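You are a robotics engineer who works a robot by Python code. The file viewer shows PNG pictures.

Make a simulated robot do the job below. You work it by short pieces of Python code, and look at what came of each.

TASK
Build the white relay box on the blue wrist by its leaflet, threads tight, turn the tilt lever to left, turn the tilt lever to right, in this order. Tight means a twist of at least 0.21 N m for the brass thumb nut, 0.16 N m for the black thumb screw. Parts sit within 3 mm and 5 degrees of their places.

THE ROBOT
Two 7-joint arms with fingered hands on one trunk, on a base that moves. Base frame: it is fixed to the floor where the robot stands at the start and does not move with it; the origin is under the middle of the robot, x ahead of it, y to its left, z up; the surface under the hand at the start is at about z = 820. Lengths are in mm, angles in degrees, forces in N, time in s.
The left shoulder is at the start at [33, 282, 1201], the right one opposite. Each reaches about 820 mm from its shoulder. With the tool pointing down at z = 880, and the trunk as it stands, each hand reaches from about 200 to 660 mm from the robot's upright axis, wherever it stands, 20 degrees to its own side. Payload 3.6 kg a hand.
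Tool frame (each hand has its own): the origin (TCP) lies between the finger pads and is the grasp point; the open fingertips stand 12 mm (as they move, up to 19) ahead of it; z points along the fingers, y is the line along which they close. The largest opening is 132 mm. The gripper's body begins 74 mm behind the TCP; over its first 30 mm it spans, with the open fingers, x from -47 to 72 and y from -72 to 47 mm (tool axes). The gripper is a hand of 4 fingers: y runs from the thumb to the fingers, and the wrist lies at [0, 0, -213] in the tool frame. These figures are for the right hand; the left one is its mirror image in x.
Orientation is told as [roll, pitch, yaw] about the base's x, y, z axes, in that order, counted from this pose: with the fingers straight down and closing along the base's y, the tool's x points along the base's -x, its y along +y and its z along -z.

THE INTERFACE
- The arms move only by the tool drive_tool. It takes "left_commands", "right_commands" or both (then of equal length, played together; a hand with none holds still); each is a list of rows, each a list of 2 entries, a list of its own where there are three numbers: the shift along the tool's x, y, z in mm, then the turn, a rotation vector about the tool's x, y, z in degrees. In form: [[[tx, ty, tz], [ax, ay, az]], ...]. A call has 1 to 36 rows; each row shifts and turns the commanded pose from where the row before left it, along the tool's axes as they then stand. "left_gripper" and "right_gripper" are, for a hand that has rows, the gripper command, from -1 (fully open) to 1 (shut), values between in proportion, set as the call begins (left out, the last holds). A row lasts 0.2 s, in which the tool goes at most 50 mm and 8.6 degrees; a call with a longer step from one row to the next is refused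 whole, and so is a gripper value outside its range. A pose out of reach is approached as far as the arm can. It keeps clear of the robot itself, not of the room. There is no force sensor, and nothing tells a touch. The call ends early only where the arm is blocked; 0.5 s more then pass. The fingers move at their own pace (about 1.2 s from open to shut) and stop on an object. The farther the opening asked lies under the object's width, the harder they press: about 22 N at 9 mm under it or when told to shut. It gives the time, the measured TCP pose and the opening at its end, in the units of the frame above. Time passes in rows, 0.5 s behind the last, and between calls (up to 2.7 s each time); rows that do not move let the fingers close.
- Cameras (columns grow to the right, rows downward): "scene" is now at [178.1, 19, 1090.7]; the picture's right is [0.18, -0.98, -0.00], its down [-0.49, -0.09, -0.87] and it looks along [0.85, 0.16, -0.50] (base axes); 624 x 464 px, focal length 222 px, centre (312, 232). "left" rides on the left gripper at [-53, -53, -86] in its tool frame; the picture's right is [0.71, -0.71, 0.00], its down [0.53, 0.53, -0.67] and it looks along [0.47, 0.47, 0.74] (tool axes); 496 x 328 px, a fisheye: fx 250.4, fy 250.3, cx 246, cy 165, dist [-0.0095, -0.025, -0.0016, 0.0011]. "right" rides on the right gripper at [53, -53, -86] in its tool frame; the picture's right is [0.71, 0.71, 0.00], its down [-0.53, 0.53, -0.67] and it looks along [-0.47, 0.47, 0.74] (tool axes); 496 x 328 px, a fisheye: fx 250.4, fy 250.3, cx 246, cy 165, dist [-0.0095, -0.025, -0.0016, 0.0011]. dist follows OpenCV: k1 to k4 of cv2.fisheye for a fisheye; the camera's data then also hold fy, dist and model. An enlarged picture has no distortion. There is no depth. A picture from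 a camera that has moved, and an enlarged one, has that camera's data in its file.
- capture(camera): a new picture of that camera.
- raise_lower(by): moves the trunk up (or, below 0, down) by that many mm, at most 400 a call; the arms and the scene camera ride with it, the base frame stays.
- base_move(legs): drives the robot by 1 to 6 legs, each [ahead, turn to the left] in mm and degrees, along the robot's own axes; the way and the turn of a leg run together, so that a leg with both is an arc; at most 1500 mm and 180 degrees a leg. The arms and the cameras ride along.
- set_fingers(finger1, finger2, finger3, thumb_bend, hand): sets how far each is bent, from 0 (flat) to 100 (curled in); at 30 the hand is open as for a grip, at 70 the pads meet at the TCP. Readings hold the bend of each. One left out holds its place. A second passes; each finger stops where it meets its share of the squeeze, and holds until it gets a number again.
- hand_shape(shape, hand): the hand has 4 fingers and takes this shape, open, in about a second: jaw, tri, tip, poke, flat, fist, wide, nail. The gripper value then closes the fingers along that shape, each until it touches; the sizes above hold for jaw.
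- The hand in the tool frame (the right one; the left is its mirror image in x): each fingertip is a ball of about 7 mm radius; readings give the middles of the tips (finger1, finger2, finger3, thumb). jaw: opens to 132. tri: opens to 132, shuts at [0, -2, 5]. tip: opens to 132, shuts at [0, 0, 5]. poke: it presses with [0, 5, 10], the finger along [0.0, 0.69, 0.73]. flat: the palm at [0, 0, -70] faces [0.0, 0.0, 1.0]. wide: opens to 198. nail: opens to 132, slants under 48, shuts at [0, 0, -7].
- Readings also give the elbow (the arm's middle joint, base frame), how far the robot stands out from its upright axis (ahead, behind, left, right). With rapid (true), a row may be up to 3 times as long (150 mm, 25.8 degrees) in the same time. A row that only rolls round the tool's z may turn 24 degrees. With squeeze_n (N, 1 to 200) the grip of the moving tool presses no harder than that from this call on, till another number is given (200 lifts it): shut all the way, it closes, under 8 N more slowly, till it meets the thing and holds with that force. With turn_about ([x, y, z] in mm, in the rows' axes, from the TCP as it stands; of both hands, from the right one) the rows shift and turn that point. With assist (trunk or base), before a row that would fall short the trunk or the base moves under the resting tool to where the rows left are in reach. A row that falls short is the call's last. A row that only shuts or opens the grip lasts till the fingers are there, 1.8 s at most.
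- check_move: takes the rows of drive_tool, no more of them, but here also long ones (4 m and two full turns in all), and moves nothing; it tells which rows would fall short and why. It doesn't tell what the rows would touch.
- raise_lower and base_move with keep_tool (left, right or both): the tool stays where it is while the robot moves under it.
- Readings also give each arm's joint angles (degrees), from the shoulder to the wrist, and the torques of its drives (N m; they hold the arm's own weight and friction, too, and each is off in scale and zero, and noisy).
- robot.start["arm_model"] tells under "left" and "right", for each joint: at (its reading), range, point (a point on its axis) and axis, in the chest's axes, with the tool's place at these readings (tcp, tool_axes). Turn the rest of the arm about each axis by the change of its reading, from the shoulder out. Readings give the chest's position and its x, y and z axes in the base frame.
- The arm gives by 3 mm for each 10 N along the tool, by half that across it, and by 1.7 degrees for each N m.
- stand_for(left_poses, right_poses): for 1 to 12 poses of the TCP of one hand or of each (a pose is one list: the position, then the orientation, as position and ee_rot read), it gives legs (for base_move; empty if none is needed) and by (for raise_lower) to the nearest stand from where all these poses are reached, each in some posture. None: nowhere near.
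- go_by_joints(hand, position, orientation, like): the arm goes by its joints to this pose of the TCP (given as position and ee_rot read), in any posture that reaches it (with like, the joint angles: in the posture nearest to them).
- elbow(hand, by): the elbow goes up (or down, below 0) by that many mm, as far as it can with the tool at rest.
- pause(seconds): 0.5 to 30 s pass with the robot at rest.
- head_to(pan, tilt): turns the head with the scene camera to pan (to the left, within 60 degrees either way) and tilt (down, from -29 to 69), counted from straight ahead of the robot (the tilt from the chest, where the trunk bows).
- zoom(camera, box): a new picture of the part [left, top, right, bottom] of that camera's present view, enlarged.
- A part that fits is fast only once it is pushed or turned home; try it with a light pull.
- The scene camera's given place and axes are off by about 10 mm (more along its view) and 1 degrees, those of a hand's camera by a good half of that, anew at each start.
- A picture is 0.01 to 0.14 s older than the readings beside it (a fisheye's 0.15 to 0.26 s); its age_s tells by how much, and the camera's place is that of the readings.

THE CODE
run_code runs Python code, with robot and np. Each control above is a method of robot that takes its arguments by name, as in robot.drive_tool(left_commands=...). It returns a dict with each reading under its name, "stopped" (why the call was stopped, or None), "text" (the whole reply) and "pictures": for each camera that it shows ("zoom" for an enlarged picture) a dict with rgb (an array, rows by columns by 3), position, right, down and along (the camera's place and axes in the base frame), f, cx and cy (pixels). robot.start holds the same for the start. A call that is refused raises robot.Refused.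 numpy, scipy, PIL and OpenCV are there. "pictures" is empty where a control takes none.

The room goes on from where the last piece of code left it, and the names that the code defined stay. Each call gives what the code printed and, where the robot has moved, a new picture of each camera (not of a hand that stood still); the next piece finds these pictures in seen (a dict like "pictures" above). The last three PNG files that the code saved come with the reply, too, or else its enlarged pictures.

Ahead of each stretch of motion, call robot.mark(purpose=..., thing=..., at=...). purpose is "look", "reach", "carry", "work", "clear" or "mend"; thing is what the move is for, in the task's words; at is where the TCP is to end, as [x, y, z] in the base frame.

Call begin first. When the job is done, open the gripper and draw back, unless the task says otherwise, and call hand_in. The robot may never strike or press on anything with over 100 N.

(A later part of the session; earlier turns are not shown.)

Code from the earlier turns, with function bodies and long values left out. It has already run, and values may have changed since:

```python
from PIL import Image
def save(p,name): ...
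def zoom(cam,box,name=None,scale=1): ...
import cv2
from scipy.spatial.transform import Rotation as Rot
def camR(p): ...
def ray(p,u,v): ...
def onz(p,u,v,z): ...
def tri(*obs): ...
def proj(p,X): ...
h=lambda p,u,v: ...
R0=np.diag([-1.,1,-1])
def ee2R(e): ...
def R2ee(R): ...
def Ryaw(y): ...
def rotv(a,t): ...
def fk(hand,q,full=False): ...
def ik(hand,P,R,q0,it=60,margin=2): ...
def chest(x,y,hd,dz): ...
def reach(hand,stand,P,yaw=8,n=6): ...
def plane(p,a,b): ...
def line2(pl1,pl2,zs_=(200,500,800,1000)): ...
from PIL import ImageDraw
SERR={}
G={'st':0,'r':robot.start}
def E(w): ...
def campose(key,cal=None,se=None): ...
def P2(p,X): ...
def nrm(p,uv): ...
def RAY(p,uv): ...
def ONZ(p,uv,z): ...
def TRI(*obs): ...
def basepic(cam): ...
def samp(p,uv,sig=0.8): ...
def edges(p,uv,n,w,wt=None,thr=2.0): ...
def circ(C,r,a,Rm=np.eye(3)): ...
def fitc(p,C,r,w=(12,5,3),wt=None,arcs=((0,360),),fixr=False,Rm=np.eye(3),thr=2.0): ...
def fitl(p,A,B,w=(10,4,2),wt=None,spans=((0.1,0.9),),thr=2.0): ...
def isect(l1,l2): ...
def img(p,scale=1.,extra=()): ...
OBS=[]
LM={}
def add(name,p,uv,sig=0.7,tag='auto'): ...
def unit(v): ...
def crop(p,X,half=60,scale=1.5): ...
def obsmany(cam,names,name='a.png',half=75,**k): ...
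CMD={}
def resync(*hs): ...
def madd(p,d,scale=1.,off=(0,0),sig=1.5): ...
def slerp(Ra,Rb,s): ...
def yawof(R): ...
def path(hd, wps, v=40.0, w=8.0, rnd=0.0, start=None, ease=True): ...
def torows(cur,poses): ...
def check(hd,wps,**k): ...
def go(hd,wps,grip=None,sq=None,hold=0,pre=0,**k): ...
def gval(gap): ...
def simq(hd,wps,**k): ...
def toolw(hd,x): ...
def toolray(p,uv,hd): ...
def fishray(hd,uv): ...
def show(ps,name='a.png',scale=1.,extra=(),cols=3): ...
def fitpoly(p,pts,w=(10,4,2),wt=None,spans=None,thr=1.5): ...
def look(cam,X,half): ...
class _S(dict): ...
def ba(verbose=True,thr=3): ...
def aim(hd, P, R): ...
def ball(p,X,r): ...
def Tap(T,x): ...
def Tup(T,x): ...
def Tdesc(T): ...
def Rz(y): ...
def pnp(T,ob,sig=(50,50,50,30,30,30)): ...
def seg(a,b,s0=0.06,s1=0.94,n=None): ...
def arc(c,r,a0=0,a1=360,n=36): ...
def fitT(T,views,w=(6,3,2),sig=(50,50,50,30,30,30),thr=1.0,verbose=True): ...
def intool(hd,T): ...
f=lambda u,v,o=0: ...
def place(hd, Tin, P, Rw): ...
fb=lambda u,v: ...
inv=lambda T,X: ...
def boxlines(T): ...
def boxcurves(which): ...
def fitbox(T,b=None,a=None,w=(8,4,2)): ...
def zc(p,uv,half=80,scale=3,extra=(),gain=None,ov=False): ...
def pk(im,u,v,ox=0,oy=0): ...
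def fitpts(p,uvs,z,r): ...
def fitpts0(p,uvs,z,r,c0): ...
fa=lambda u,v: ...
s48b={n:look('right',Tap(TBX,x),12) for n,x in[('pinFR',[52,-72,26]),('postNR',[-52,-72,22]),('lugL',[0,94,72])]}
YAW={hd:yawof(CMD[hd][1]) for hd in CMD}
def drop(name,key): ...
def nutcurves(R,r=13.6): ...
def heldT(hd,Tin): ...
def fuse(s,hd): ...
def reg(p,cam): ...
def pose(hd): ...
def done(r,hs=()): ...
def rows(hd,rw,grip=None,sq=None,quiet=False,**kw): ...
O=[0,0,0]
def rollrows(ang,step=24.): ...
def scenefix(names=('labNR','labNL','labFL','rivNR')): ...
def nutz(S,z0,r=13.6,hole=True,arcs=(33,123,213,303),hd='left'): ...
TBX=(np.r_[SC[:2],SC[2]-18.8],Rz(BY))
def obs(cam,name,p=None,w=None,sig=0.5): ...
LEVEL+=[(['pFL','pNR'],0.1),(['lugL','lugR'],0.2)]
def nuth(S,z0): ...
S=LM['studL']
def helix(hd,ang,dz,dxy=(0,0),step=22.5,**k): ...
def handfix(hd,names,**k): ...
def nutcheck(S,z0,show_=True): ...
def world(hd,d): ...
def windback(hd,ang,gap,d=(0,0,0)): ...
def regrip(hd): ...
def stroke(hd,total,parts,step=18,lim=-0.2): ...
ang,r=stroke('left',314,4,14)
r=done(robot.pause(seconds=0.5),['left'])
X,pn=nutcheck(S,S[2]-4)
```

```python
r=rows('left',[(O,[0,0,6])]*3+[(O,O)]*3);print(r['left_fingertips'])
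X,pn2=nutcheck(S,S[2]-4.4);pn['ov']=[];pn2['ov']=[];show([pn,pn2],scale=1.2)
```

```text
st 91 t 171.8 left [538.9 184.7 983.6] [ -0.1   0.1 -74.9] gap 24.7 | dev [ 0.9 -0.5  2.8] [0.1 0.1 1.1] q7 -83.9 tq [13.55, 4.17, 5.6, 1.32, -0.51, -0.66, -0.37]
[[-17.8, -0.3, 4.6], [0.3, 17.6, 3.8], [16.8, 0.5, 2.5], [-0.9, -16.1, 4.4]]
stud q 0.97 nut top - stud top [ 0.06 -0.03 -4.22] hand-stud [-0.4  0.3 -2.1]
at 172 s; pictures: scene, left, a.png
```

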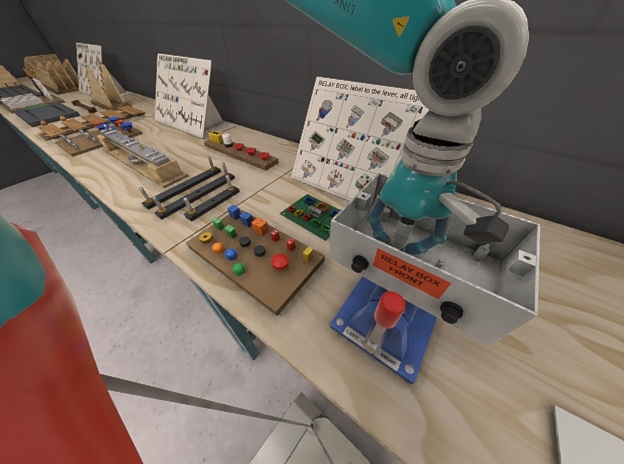

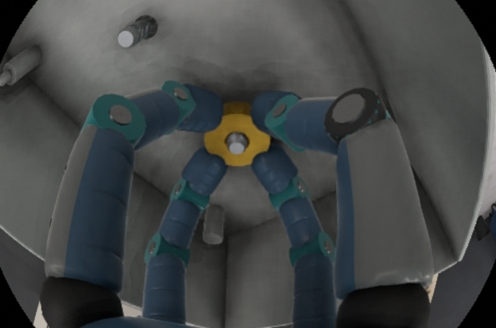

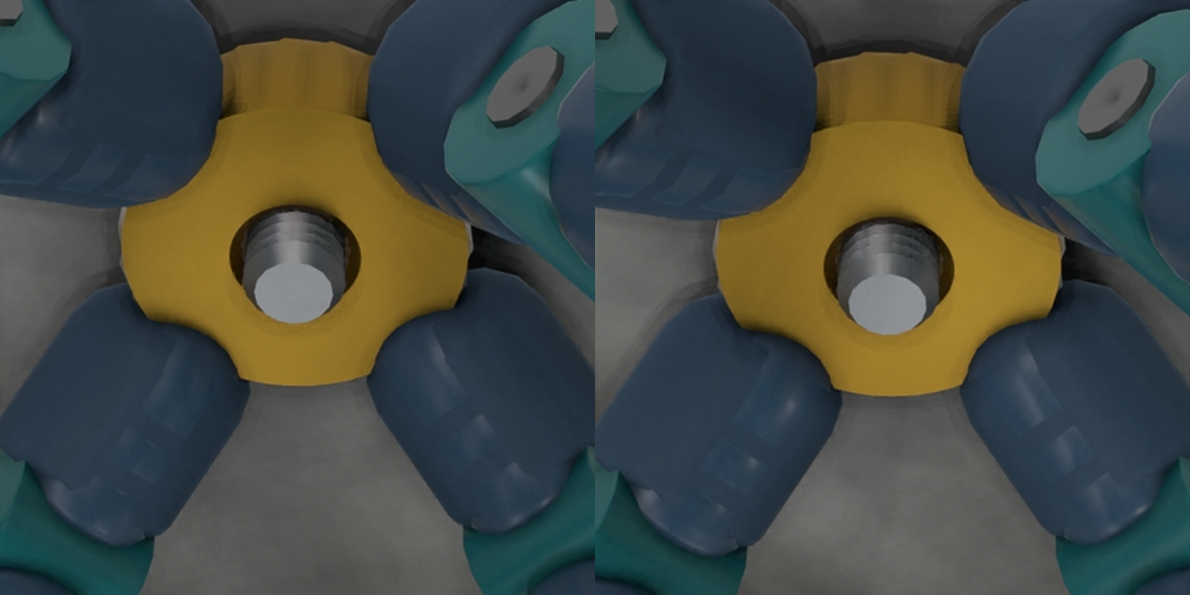

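```python
robot.mark(purpose='clear',thing='brass thumb nut',at=[530,200,1080])
rows('left',[(O,O)],grip=gval(34),quiet=True)
N2=LM['nut2'].copy();print(N2)
P,R=CMD['left'];dev=np.array([1.0,-0.5,3.0])
robot.mark(purpose='reach',thing='brass thumb nut',at=[N2[0],N2[1],856])
wps=[(P+[0,0,30],R,15),(P+[-3,5,95],YAW['left']+8,30),([450,370,1070],-10),(N2*[1,1,0]+[0,0,940],45),(N2*[1,1,0]+[0,0,895]-dev,50,20)]
check('left',wps,rnd=1.0)
r=go('left',wps,rnd=1.0,hold=3)
p=look('left',N2,25);c=fitc(p,N2,13.6,w=(16,6,2),thr=0.8);print(c['C'],c['r'],c['q']);add('nut2',p,c['uv'],0.6);ba(False);print(SERR[p['key']],pose('left')[0]-CMD['left'][0],G['r']['left_fingertips'])
show([p],scale=0.7)
```

```text
[384.92 557.66 854.34]
22 rows: every row is in reach
left fingertips at the last pose, as now bent (base frame): [[398.0, 574.0, 891.0], [366.0, 571.0, 891.0], [369.0, 539.0, 891.0], [402.0, 541.0, 891.0]]
st 93 t 178.9 left [384.1 556.2 896.3] [-0.2  0.2 50.1] gap 33.1 | dev [ 0.2 -2.   4.3] [-0.3  0.   0.1] q7 2.5 tq [5.69, 12.12, 2.57, 1.06, -0.18, -0.03, 0.12]
[386.15 557.13 854.34] 13.569026381509325 0.94
[-0.51  0.25  0.25  0.    0.01  0.  ] [-0.29 -1.75  4.53] [[-22.3, 0.0, 4.7], [0.3, 23.6, 5.2], [23.4, -0.2, 4.6], [0.0, -24.3, 4.3]]
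at 179 s; pictures: scene, left, a.png
```

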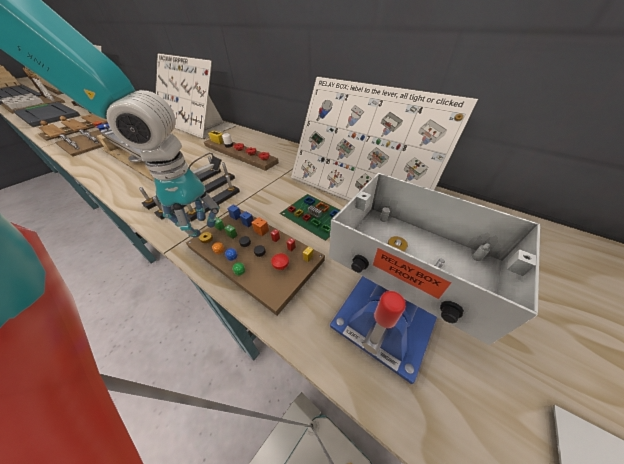

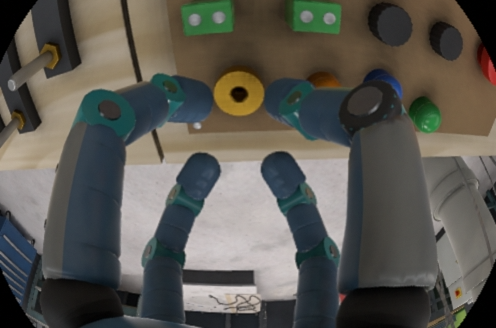

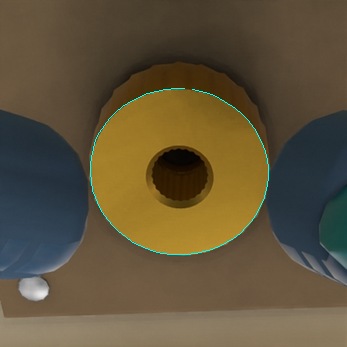

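```python
s93={n:look('left',X,22) for n,X in(('g1',[433,535,862]),('g2',[427,583,862]),('scr2',LM['scr2']),('scr1',LM['scr1']))}
s93s={n:look('scene',X,30) for n,X in(('g1',[433,535,862]),('g2',[427,583,862]))}
def shift(hd,P1):
    P,R=CMD[hd];return P+np.array(P1,float)-pose(hd)[0],R
N2=LM['nut2'].copy()
r=go('left',[shift('left',N2+[0,0,0.8])],v=12,grip=gval(38))
r=go('left',[],grip=1,hold=1);print(r['left_fingertips'])
robot.mark(purpose='carry',thing='brass thumb nut',at=[546,125,986])
S=LM['studR'].copy();P,R=CMD['left'];dev=np.array([1.0,-1.0,3.3])
wps=[(P+[0,0,16],R,8),(P+[0,0,70],55,30),([450,370,1075],115),([S[0]-10,S[1]+15,1085],172),(S*[1,1,0]+[0,0,1027]-dev,180,20)]
r=go('left',wps,rnd=1.0,hold=3);print(r['left_fingertips'])
def hoverfix(S,name):
    q=look('left',S,10);c=fitc(q,S,3,w=(16,6,2),wt=(-.2,-.2,-.6),fixr=True);print('stud',c['C']-S,c['q'])
    if c['q']>0.6: add(name,q,c['uv'],0.6);ba(False)
    return q
q=hoverfix(S,'studR')
pn=look('left',toolw('left',[0,0,2]),22)
T=fitT(heldT('left',(np.array([0,0,1.]),R0)),[(pn,nutcurves(0))],w=(14,6,3,2),sig=(5,5,3,1,1,0.01),thr=0.7);NIN=intool('left',T);print('nut in tool',Tdesc(NIN),'nut-stud',T[0]-LM['studR'])
show([q,pn],scale=0.8)
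```

```text
st 94 t 180.2 left [384.7 557.  853.7] [-0.1  0.2 50.1] gap 36.9 | dev [-0.9 -2.2  3. ] [-0.2  0.1  0.1] q7 3.2 tq [5.74, 11.12, 2.69, 0.92, -0.23, -0.01, 0.14]
st 95 t 181.3 left [384.7 556.9 852.5] [-0.1  0.2 50.1] gap 23.1 | dev [-0.9 -2.3  1.8] [-0.2  0.   0.1] q7 3.2 tq [5.83, 11.32, 2.38, 0.4, -0.17, -0.15, 0.11]
[[-17.3, -0.2, 4.6], [0.0, 18.7, 4.9], [17.4, 0.2, 5.2], [0.1, -16.9, 3.8]]
st 96 t 187.0 left [ 545.5  122.9 1026.4] [   0.1    0.1 -179.9] gap 23.9 | dev [ 0.4 -2.9  2.7] [-0.1 -0.1  0.1] q7 171.4 tq [11.78, 4.4, 4.41, 1.45, -0.16, 0.01, 0.11]
[[-15.8, -0.1, 3.0], [0.0, 18.7, 4.9], [17.4, 0.2, 5.2], [-0.3, -15.7, 4.4]]
stud [-0.27 -0.41  0.  ] 1.0
fit [ 544.07  124.44 1027.38    0.04    0.02 -179.88] sd [0.24 0.28 0.49 0.83 0.88 0.01] inl [0.4, 0.0, 0.5, 0.4, 0.1]
nut in tool [ -1.64  -1.21  -0.99 179.94   0.06 180.  ] nut-stud [-1.97 -0.31 41.69]
at 187 s; pictures: scene, left, a.png
```

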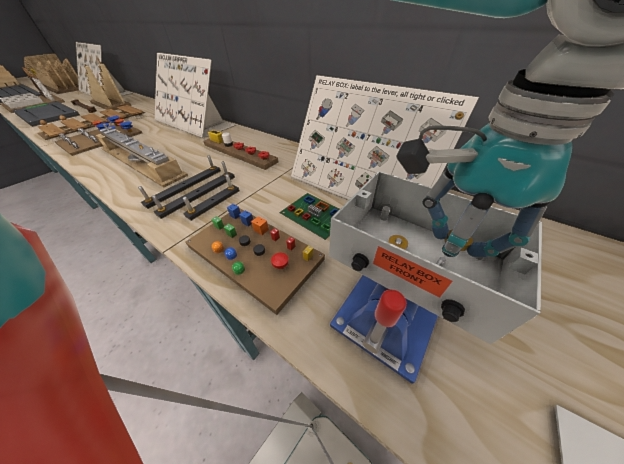

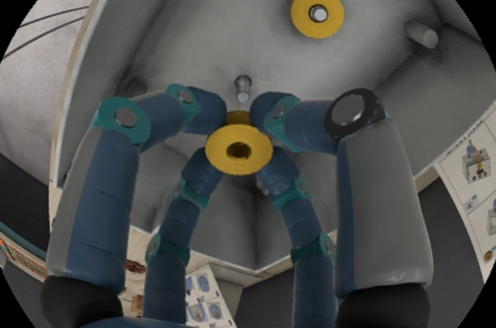

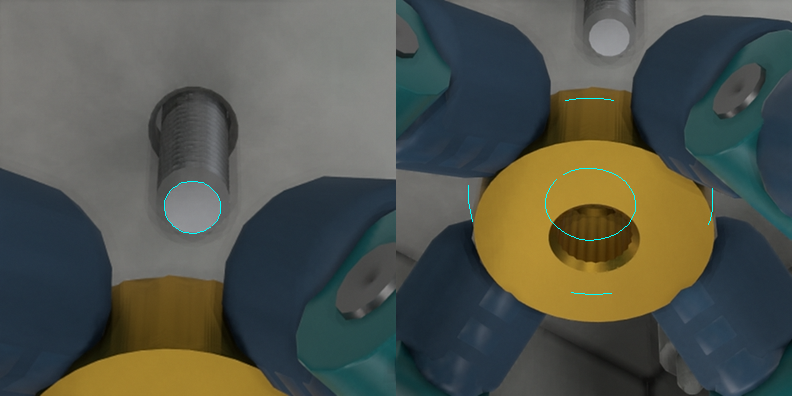

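```python
obsmany('left',['studL','pFL'],w=(8,4,2));obsmany('scene',['labNR','labNL','labFL','rivNR'],w=(6,3,2));ba(False)
pb=look('scene',toolw('left',[0,0,0]),22)
T=fitT(heldT('left',(np.array([0,0,-4.5]),R0)),[(pn,[arc([0,0,0],13.6,n=60),arc([0,0,0],5.05,n=30)])],w=(16,8,3,2),sig=(5,5,3,8,8,0.01),thr=0.7)
NIN=intool('left',T);print('nut in tool',Tdesc(NIN),'nut-stud',T[0]-LM['studR'])
ex=[Tap(T,circ([0,0,-9.5],13.6,np.arange(0,6.4,.1))),Tap(T,circ([0,0,0],13.6,np.arange(0,6.4,.1)))]
show([img(pn,1.2,ex[:1]),zc(pb,P2(pb,T[0]),100,3,extra=ex)])
```

```text
fit [ 547.    121.91 1028.61   -1.21   -0.99 -179.85] sd [0.16 0.17 0.28 0.43 0.42 0.01] inl [0.9, 0.3]
nut in tool [  1.26   1.3   -2.34 178.69   1.08 179.99] nut-stud [ 0.98 -2.85 42.92]
at 187 s; pictures: a.png
```

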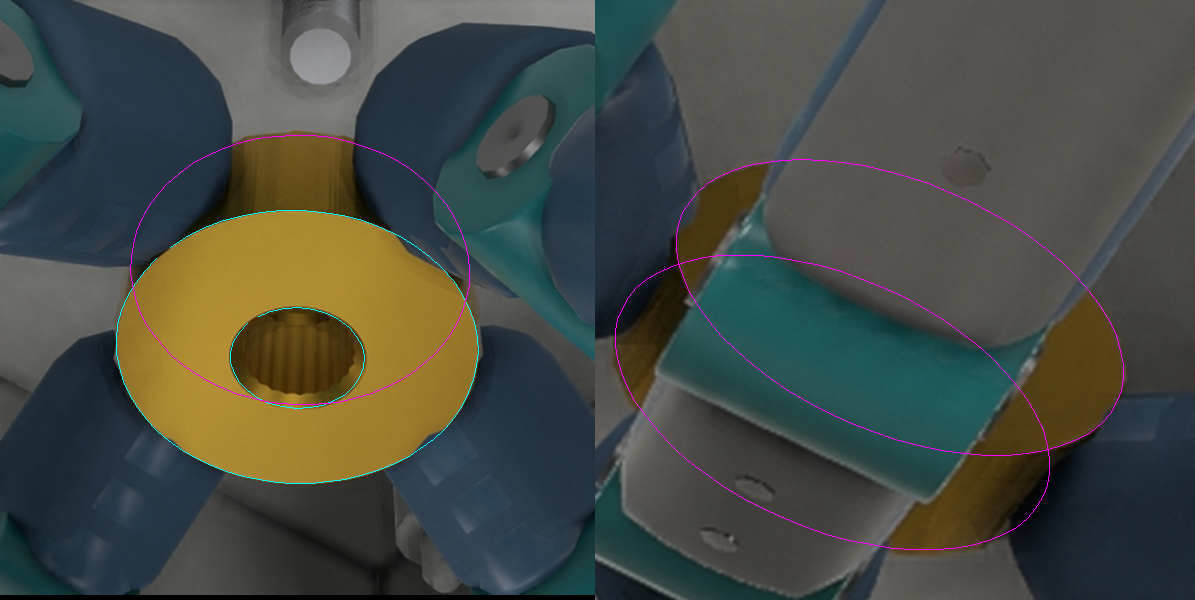

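```python
S=LM['studR'].copy()
def moveheld(hd,T,P1,R1,f=1.):
    # commanded pose that takes the held thing from its measured pose T to P1, R1
    P,R=CMD[hd];Pm=pose(hd)[0];D=Rot.from_rotvec(f*Rot.from_matrix(R1@T[1].T).as_rotvec()).as_matrix()
    return P+(np.array(P1,float)+D@(Pm-T[0]))-Pm,D@R
Pt,Rt=moveheld('left',T,S+[0,0,18],Rz(180),0.7)
r=go('left',[(Pt,Rt,8),(Pt-[0,0,9],Rt,2.5)],hold=2)
Tn=heldT('left',NIN);print(Tn[0]-S,r['left_fingertips'])
pn=look('left',toolw('left',[0,0,0]),22);show([pn],scale=0.8)
```

```text
st 97 t 189.5 left [545.5 126.2 992.4] [   1.     0.8 -179.9] gap 23.3 | dev [ 1.4 -2.4  2.7] [-0.2 -0.1  0.2] q7 170.5 tq [11.04, 5.54, 3.92, 0.96, -0.26, 0.67, 0.09]
[0.71 0.2  9.09] [[-16.1, 0.4, 5.0], [-0.5, 18.4, 5.0], [17.8, 0.2, 4.4], [-0.3, -15.7, 4.4]]
at 190 s; pictures: scene, left, a.png
```

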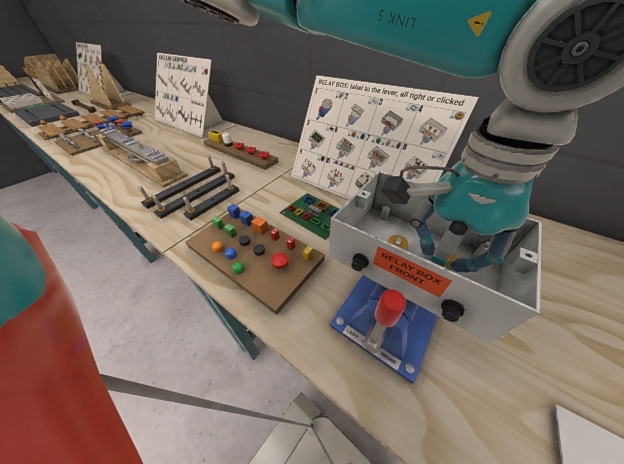

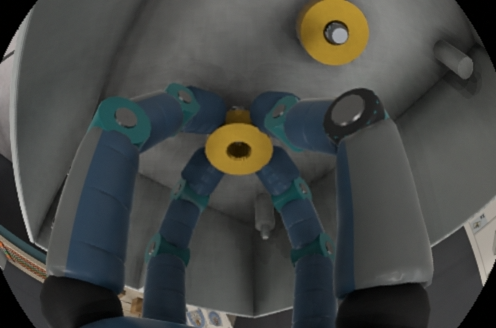

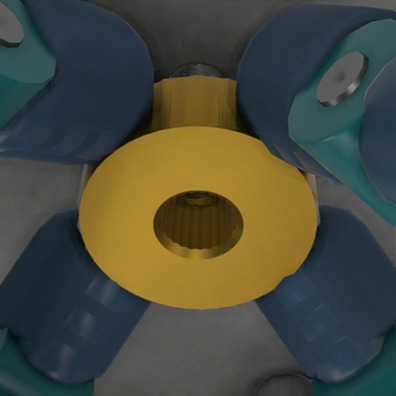

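```python
P,R=CMD['left']
r=go('left',[(P-[0,0,7],R,3)])
robot.mark(purpose='work',thing='brass thumb nut',at=[546,125,983])
Pm,Rm=pose('left');P,R=CMD['left']
r=go('left',[(P+(S+[0,0,0.6]-Pm),Ryaw(178))],v=1.2,grip=gval(34));print(pose('left')[0]-S)
r=regrip('left');print(r['left_fingertips'],pose('left')[0]-S)
r=rows('left',[([0,0,1.2],O)]+rollrows(314,18)+[(O,O)]*3);print(r['left_fingertips'])
X,pn=nutcheck(S,S[2]-1.2);show([pn],scale=0.8)
```

```text
st 98 t 190.8 left [545.3 126.1 985.4] [   0.9    0.7 -180. ] gap 23.6 | dev [ 1.2 -2.5  2.6] [-0.1 -0.   0.1] q7 169.9 tq [11.34, 5.91, 3.91, -0.08, -0.58, 0.39, 0.13]
st 99 t 191.7 left [547.2 126.4 986.6] [ -0.1   0.3 178.2] gap 32.9 | dev [ 2.3 -0.9  2.9] [ 0.1 -0.3  0.2] q7 167.9 tq [11.76, 3.26, 4.19, 1.52, -0.18, 0.0, 0.11]
[1.16 1.62 0.9 ]
[[-18.0, 0.0, 5.1], [0.0, 18.8, 4.8], [17.2, 0.3, 4.7], [-0.4, -15.9, 3.9]] [0.88 1.71 0.72]
st 101 t 198.1 left [546.4 127.1 985. ] [  -0.    -0.2 -135.9] gap 23.0 | dev [ 1.5 -0.2  2.5] [-0.1  0.1  0.1] q7 -142.9 tq [12.37, 3.83, 4.99, -0.11, -0.28, -0.81, 0.13]
[[-18.0, 0.0, 5.1], [0.0, 18.8, 4.8], [15.9, 0.3, 5.0], [-0.4, -15.9, 3.9]]
stud q 1.0 nut top - stud top [-0.02  0.01 -1.36] hand-stud [-0.   1.9 -1. ]
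at 198 s; pictures: scene, left, a.png
```

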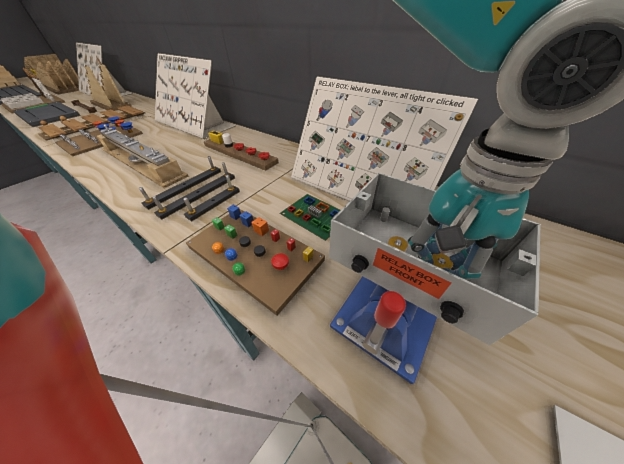

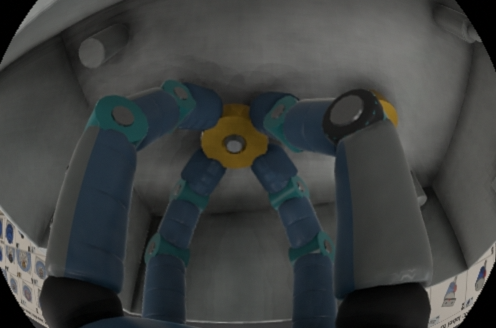

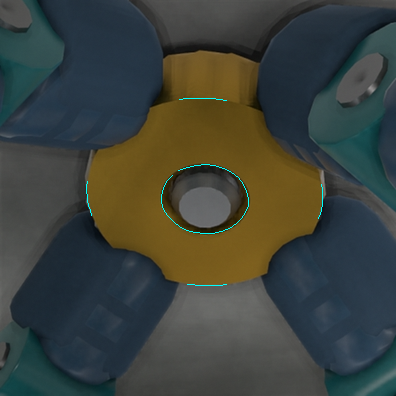

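```python
r=windback('left',314,34,(-0.5,-1.3,-0.4));e=pose('left')[0]-S;print(e)
r=regrip('left')
r=rows('left',[([0,0,0.5],O)]+rollrows(314,20));print(r['left_fingertips'],pose('left')[0]-S)
e=(e+pose('left')[0]-S)/2
r=windback('left',314,34,(np.clip(-0.6*e[0],-1,1),np.clip(-0.6*e[1],-1,1),-0.3));print(pose('left')[0]-S)
r=regrip('left')
r=rows('left',[([0,0,0.4],O)]+rollrows(314,20)+[(O,O)]*3);print(r['left_fingertips'])
X,pn=nutcheck(S,S[2]-3.5);show([pn],scale=0.6)
```

```text
st 103 t 202.4 left [546.8 123.  985.1] [  0.1   0.1 178.3] gap 33.4 | dev [ 2.5 -3.   3. ] [-0.1 -0.1  0.3] q7 167.9 tq [11.16, 2.92, 4.19, 0.99, -0.14, -0.14, 0.08]
[ 0.81 -1.75 -0.58]
st 105 t 207.6 left [547.4 122.4 983.5] [  -0.    -0.1 -136. ] gap 25.0 | dev [ 3.1 -3.5  1.9] [-0.1  0.1  0. ] q7 -142.9 tq [11.27, 4.75, 3.92, 0.99, 0.22, 0.51, 0.05]
[[-17.7, -0.2, 4.9], [0.0, 16.5, 3.5], [16.9, -0.8, 4.1], [-0.7, -18.9, 4.3]] [ 1.41 -2.34 -2.19]
st 107 t 212.0 left [545.7 124.6 985.6] [ -0.1  -0.1 178.5] gap 32.9 | dev [ 2.  -2.4  4.4] [0.1 0.1 0.5] q7 168.2 tq [11.17, 4.12, 4.09, 1.4, -0.08, 0.14, 0.06]
[-0.34 -0.21 -0.07]
st 109 t 218.2 left [545.3 125.2 983.7] [  -0.2   -0.1 -135.4] gap 23.0 | dev [ 1.6 -1.8  2.8] [0.1 0.2 0.6] q7 -142.2 tq [13.06, 3.87, 5.08, -0.45, -0.27, -0.71, 0.13]
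[[-16.0, 0.8, 4.9], [-0.4, 17.6, 4.7], [17.7, 0.3, 4.7], [-0.3, -16.2, 5.1]]
stud q 1.0 nut top - stud top [-0.03  0.   -3.55] hand-stud [-0.8  0.4 -2.1]
at 218 s; pictures: scene, a.png
```

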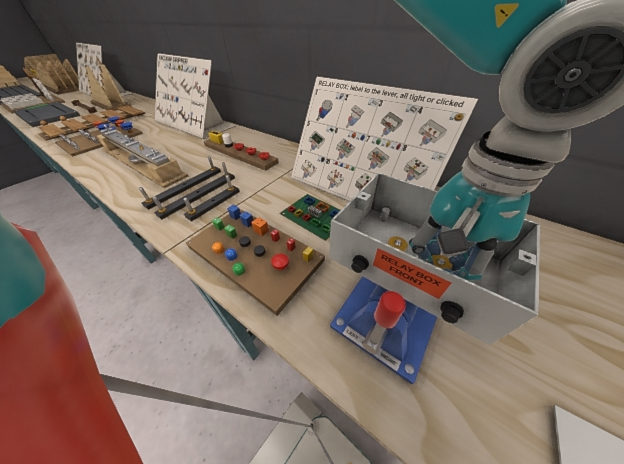

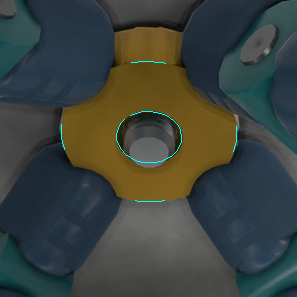

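```python
r=windback('left',290,34,(0.2,-0.2,-0.8));print(pose('left')[0]-S)
r=regrip('left')
r=rows('left',rollrows(190,18));tot=190
while r['left_joint torques'][6]>-0.27 and tot<290:
    r=rows('left',[(O,[0,0,7])]*3);tot+=21
r=done(robot.pause(seconds=0.5),['left']);print(tot,r['left_fingertips'])
X,pn=nutcheck(S,S[2]-4.3);show([pn],scale=0.6)
```

```text
st 111 t 223.5 left [546.  125.3 983.3] [  0.   -0.2 154.6] gap 34.9 | dev [ 2.1 -1.4  3.2] [0.1 0.2 0.6] q7 144.5 tq [11.09, 3.2, 4.01, 0.9, -0.08, -0.01, 0.06]
[-0.04  0.56 -2.42]
st 113 t 227.5 left [545.4 125.2 982.6] [ -0.1   0.2 -35.4] gap 22.5 | dev [ 1.5 -1.5  2.6] [0.  0.2 0.6] q7 -42.9 tq [12.34, 5.59, 4.31, -0.37, -0.32, 0.43, 0.16]
st 114 t 228.6 left [546.2 124.4 983.1] [ -0.2  -0.  -56.6] gap 22.5 | dev [ 2.3 -2.3  3.1] [-0.1  0.2  0.4] q7 -63.9 tq [12.5, 6.81, 3.92, -0.15, -0.12, 1.35, -0.04]
st 115 t 229.7 left [545.5 124.3 982.9] [ -0.2  -0.  -77. ] gap 22.5 | dev [ 1.6 -2.4  2.8] [-0.   0.2  1. ] q7 -84.0 tq [13.52, 5.01, 4.63, 0.42, -0.18, 0.57, -0.09]
st 116 t 230.8 left [545.5 125.  983.1] [ -0.   -0.2 -98. ] gap 22.5 | dev [ 1.6 -1.8  3.1] [-0.2  0.1  1. ] q7 -104.6 tq [13.46, 6.9, 4.51, 0.43, -0.19, 1.28, -0.37]
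st 117 t 231.3 left [545.6 125.1 983.1] [ -0.1  -0.2 -98.1] gap 22.5 | dev [ 1.7 -1.7  3.1] [-0.2  0.2  0.9] q7 -104.8 tq [13.29, 6.77, 4.58, 0.44, -0.26, 1.25, -0.39]
253 [[-16.5, 0.6, 5.5], [1.0, 17.1, 4.8], [17.3, -0.6, 4.9], [-0.7, -16.8, 5.3]]
stud q 1.0 nut top - stud top [ 0.02 -0.05 -4.3 ] hand-stud [-0.2 -0.2 -2.6]
at 231 s; pictures: scene, left, a.png
```

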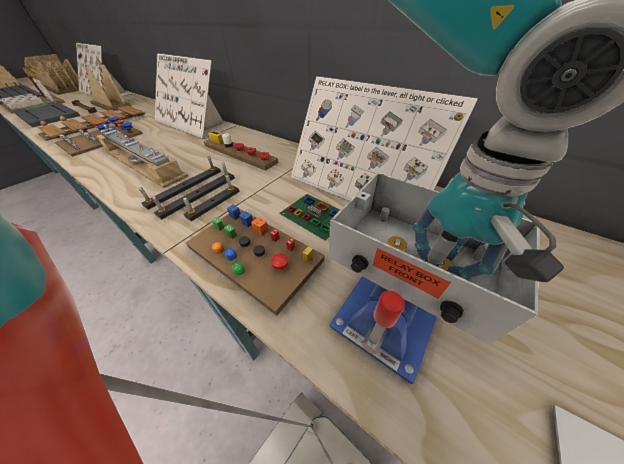

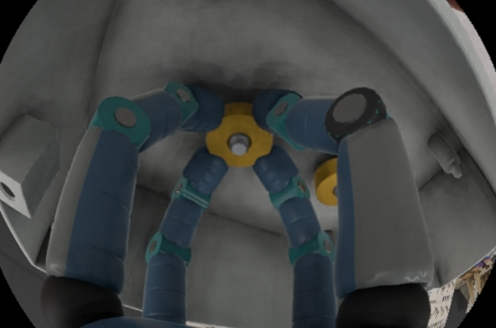

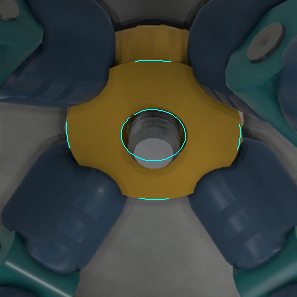

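```python
scenefix()
def rect(p,C,yaw,z,hx,hy,ppm=5,extra=()):
    # plan view of the plane z: x (yaw direction) up, y to the left
    xs=np.arange(hx,-hx,-1/ppm)-.5/ppm;ys=np.arange(hy,-hy,-1/ppm)-.5/ppm;Y,X=np.meshgrid(ys,xs)
    W=np.stack([X,Y,0*X],-1)@Rz(yaw).T+[C[0],C[1],z];uv=P2(p,W)-.5
    im=Image.fromarray(cv2.remap(np.asarray(p['rgb']).astype(np.uint8),uv[...,0].astype(np.float32),uv[...,1].astype(np.float32),cv2.INTER_CUBIC));d=ImageDraw.Draw(im)
    for x in range(-int(hx//10)*10,int(hx)+1,10): d.line([0,(hx-x)*ppm,6,(hx-x)*ppm],fill=(255,0,255));d.text((8,(hx-x)*ppm-5),str(x),fill=(255,0,255))
    for y in range(-int(hy//10)*10,int(hy)+1,10): d.line([(hy-y)*ppm,0,(hy-y)*ppm,6],fill=(255,0,255));d.text(((hy-y)*ppm-6,8),str(y),fill=(255,0,255))
    for e in extra:
        e=np.array(e,float);d.line([((hy-y)*ppm,(hx-x)*ppm) for x,y in e[:,:2]],fill=(0,255,255))
    return im
pp=look('scene',[645,450,828],95)
print(LM['pcbNL'],LM['pcbNR'],LM['pcbh'])
show([img(pp,1.3),rect(pp,[643,443],2.7,822,70,95,5)])
```

```text
[578.82 521.97 823.16] [585.78 359.45 821.5 ] [586.69 512.99 823.49]
at 231 s; pictures: a.png
```

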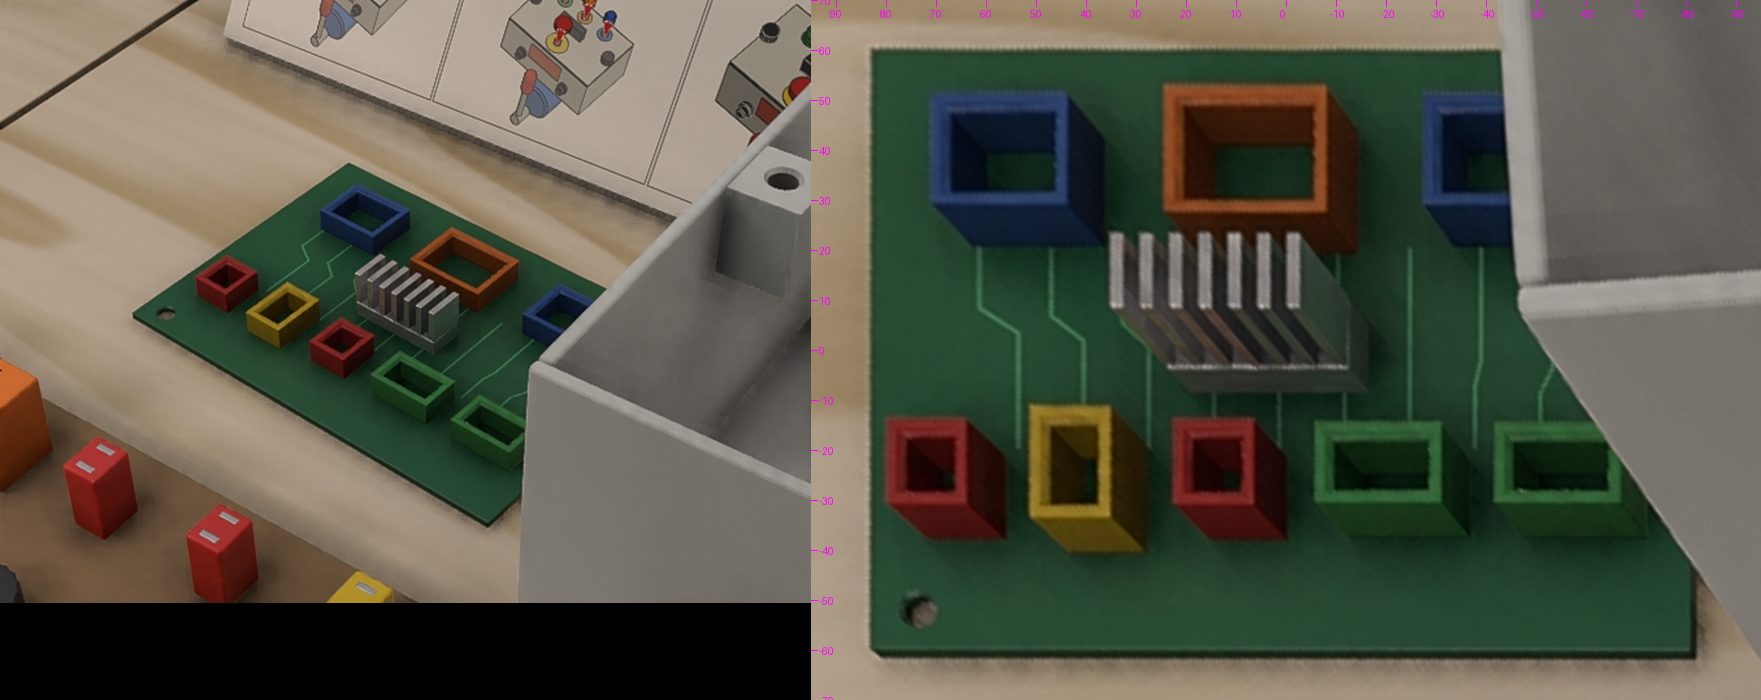

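```python
LM['pinNL']=Tap(TBX,[-52,72,22.8]);LM['pinFR']=Tap(TBX,[52,-72,22.8])
sp1=look('left',LM['pinNL'],14);sp2=look('scene',LM['pinFR'],14)
robot.mark(purpose='clear',thing='brass thumb nut',at=[548,135,1080])
rows('left',[(O,O)],grip=gval(34),quiet=True)
robot.mark(purpose='reach',thing='green circuit board',at=[643,443,845])
P,R=CMD['left'];dev=np.array([1.0,-1.5,3.0])
wps=[(P+[0,0,30],R,15),(P+[2,5,100],YAW['left']+10,30),([610,340,1075],-25),([643,443,925]-dev,2.7,30)]
r=go('left',wps,rnd=1.0,hold=3,grip=None)
pl=look('left',[643,443,826],100);pp2=look('scene',[643,443,826],70)
show([img(pl,1.4),rect(pl,[643,443],2.7,822,70,95,5)]);show([zc(p,P2(p,X),90,2.5,extra=[circ(X,5.85,np.arange(0,6.4,.1)),circ(X+[0,0,10],1.7,np.arange(0,6.4,.1))]) for p,X in((sp1,LM['pinNL']),(sp2,LM['pinFR']),(s48b['pinFR'],LM['pinFR']))],'b.png')
```

```text
st 119 t 237.2 left [640.  443.  924.5] [0.1 0.3 3. ] gap 34.1 | dev [-2.  -1.5  2.5] [0.1 0.3 0.3] q7 -58.8 tq [12.29, 6.82, 3.42, -0.81, -0.18, -0.21, 0.16]
at 237 s; pictures: scene, left, a.png, b.png
```

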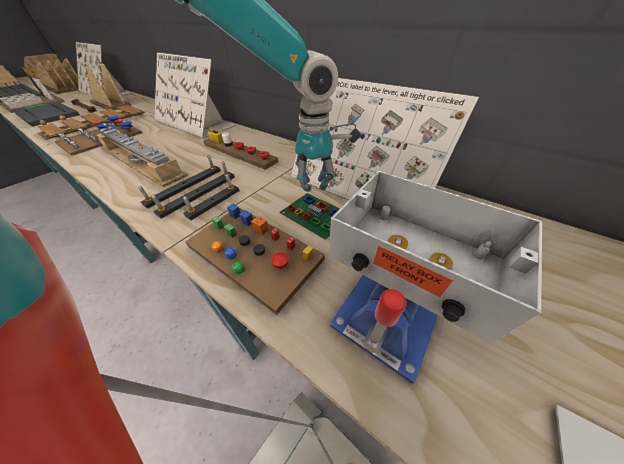

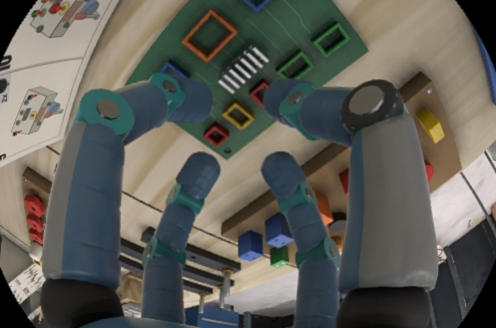

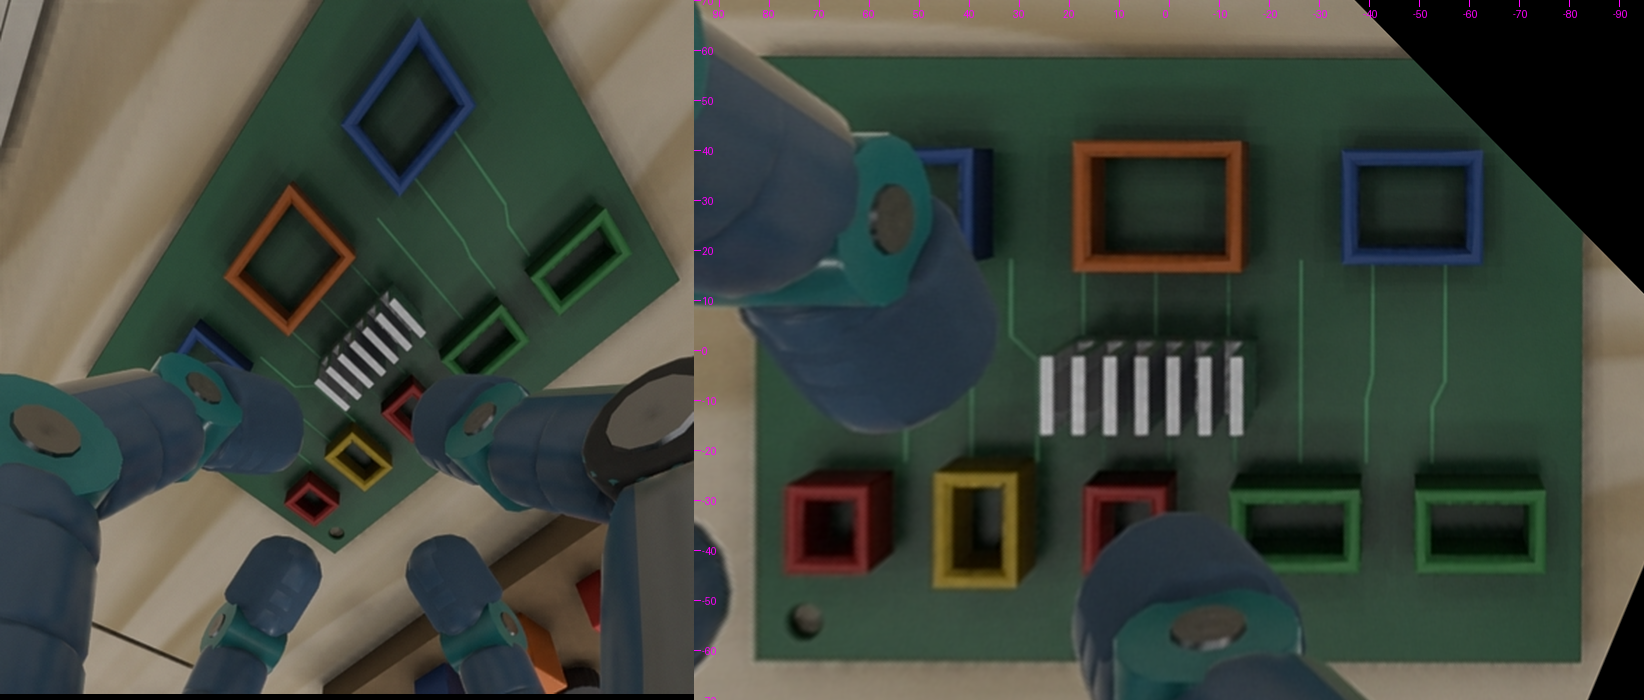

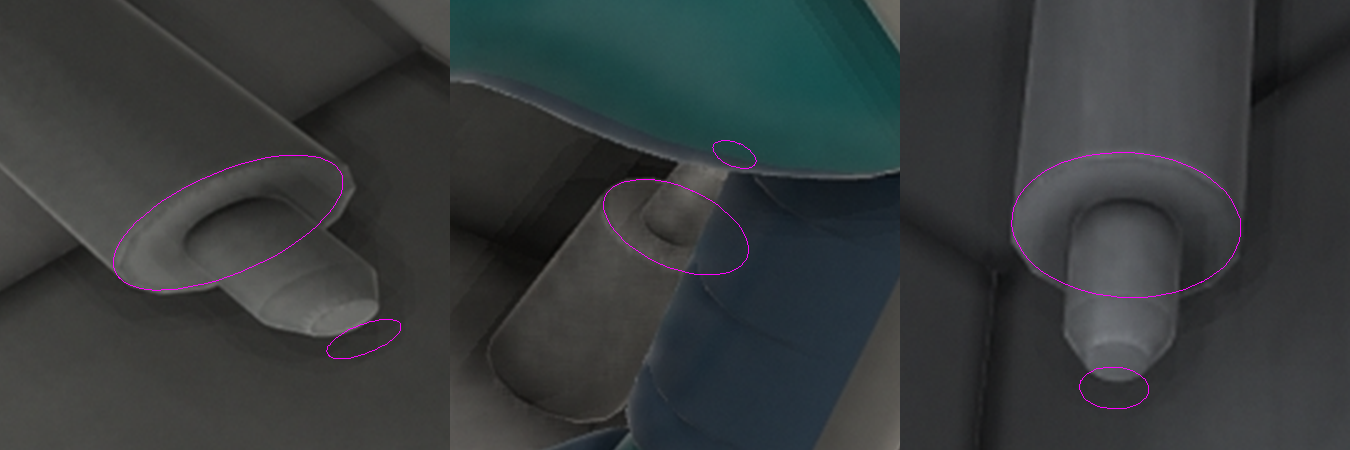

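```python
fl=lambda u,v:np.array([u,v])/1.4;fs=lambda u,v:np.array([u,v])/1.3
for n,a_,b_ in(('pcbNL',(334,552),(133,314)),('pcbNR',(679,281),(488,523)),('pcbh',(336,533),(166,314))):
    OBS[:]=[o for o in OBS if not(o['name']==n and n!='pcbh')];add(n,pl,fl(*a_),1);add(n,pp,fs(*b_),1)
LEVEL+=[(['pcbNL','pcbNR','pcbh'],0.15)];ba(False);print(SERR[pl['key']],[LM[n] for n in('pcbNL','pcbNR','pcbh')])
print('sink',TRI((pl,fl(345,411)),(pp,fs(356,275))),TRI((pl,fl(393,293)),(pp,fs(459,294))))
print('sock',TRI((pl,fl(226,276)),(pp,fs(453,229))),TRI((pl,fl(286,500)),(pp,fs(226,256))),TRI((pl,fl(313,525)),(pp,fs(197,273))),TRI((pl,fl(366,490)),(pp,fs(247,307))))
zt=LM['pcbNL'][2];d=LM['pcbNL']-LM['pcbNR'];py=np.degrees(np.arctan2(-d[0],d[1]));print(py,np.linalg.norm(d))
TP0=((LM['pcbNL']+LM['pcbNR'])/2+Rz(py)@[60.3,0,0],Rz(py))
HX,HY=60.3,82.2
TPc=fitT(TP0,[(pl,[seg([HX,HY,0],[HX,-HY,0],0.05,0.7),seg([-HX,-HY,0],[HX,-HY,0],0.03,0.6),seg([-HX,HY,0],[-HX,-HY,0],0.03,0.35),seg([-HX,HY,0],[-HX,-HY,0],0.7,0.97),seg([-HX,HY,0],[HX,HY,0],0.02,0.25)]),(pp,[seg([HX,HY,0],[HX,-HY,0],0.05,0.7),seg([-HX,HY,0],[HX,HY,0])])],w=(5,3,2),sig=(2,2,.2,.01,.01,1))
show([rect(pl,TPc[0],Tdesc(TPc)[5],zt+10,60,85,5.4),rect(pp,TPc[0],Tdesc(TPc)[5],zt+10,60,85,5.4)])
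```

```text
[0.01 0.11 0.06 0.01 0.   0.01] [array([578.62, 521.47, 823.48]), array([585.5 , 358.61, 823.5 ]), array([586.51, 512.61, 823.5 ])]
sink (array([631.96, 460.15, 842.22]), [0.2, 0.2]) (array([648.08, 424.91, 842.56]), [0.62, 0.62])
sock (array([683.57, 459.43, 833.13]), [0.03, 0.03]) (array([616.78, 510.75, 832.03]), [1.08, 1.08]) (array([601.58, 510.36, 833.92]), [0.5, 0.5]) (array([599.65, 481.65, 834.9 ]), [0.88, 0.88])
2.4198892990493714 163.01108865228773
fit [641.44 442.84 823.29  -0.    -0.     2.61] sd [0.11 0.1  0.11 0.01 0.01 0.11] inl [0.9, 1.0, 1.0, 1.0, 1.0, 1.0, 1.0]
at 237 s; pictures: a.png
```

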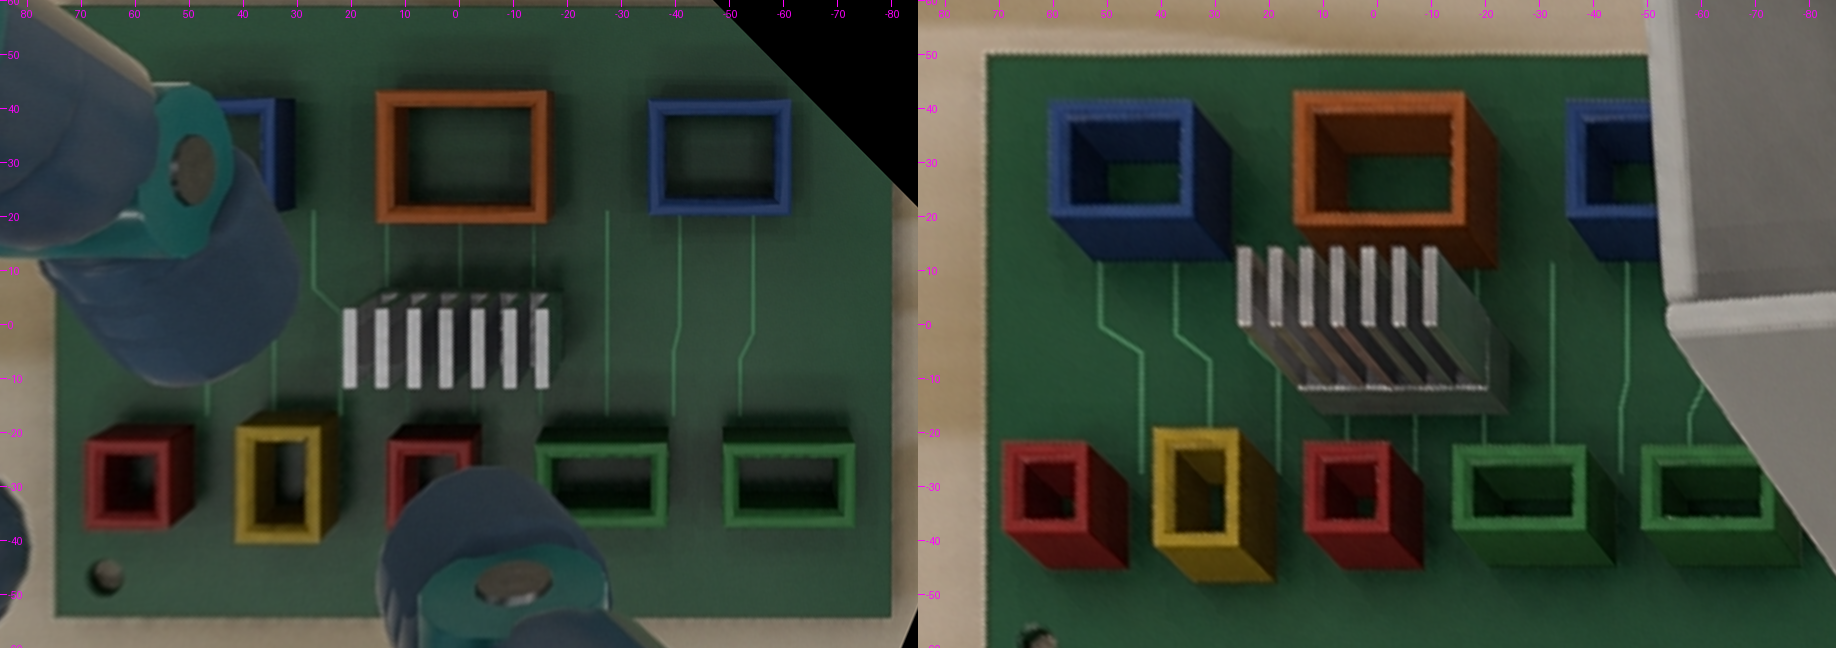

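```python
SOCK={'blueL':(30.9,47.5,10.65,13.3),'orange':(30.9,-0.9,12.2,16.3),'blueR':(30.9,-48.3,10.65,13.2),'red1':(-29.9,61.5,8.2,7.8),'yellow':(-29.9,33.5,10.8,7.95),'red2':(-29.9,5.4,8.2,7.8),'green1':(-29.9,-26.4,7.7,12.1),'green2':(-29.9,-61.1,7.7,12.05)}
def rectpts(x,y,hx,hy,z): return np.array([(x+hx,y+hy,z),(x+hx,y-hy,z),(x-hx,y-hy,z),(x-hx,y+hy,z),(x+hx,y+hy,z)],float)
hc=fitc(pl,LM['pcbh'],3.3,w=(5,2),thr=0.5);print('hole',inv(TPc,hc['C']),hc['r'])
ims=[rect(p,TPc[0],Tdesc(TPc)[5],TPc[0][2]+19,16,26,10,extra=[rectpts(-0.7,-0.3,7,18.2,0)]) for p in(pl,pp)]
HS=Tap(TPc,[-0.7,-0.3,19]);py=Tdesc(TPc)[5]
P1,R1=shift('left',HS+[0,0,22]);R1=Rz(py-yawof(pose('left')[1]))@R1
r=go('left',[(P1,R1)],v=15,grip=gval(45))
r=done(robot.set_fingers(finger1=65,finger3=65,hand='left'),['left']);print(r['left_fingertips'],r['left_bend'])
ph=look('left',HS,40);show(ims+[img(ph,1.1,[Tap(TPc,rectpts(-0.7,-0.3,7,18.2,19))]+[Tap(TPc,rectpts(*s,10)) for s in SOCK.values()])])
```

```text
hole [-52.13  72.06   0.21] 3.5685138506166494
st 120 t 238.7 left [643.  441.1 866.7] [0.1 0.3 3. ] gap 45.8 | dev [ 0.3 -2.8  5. ] [0.  0.3 0.7] q7 -64.7 tq [12.28, 7.97, 2.81, -0.92, -0.21, -0.18, 0.17]
st 121 t 239.6 left [642.9 441.3 867.2] [0.1 0.3 3. ] gap 18.7 | dev [ 0.2 -2.6  5.5] [0.1 0.3 0.7] q7 -64.6 tq [12.03, 8.17, 2.93, -1.05, -0.16, -0.06, 0.09]
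[[-17.3, 0.2, 6.3], [0.1, 29.4, 6.1], [15.8, 0.3, 5.9], [-0.1, -29.2, 5.1]] [64.0, 56.0, 64.0, 56.0]
at 240 s; pictures: scene, left, a.png
```

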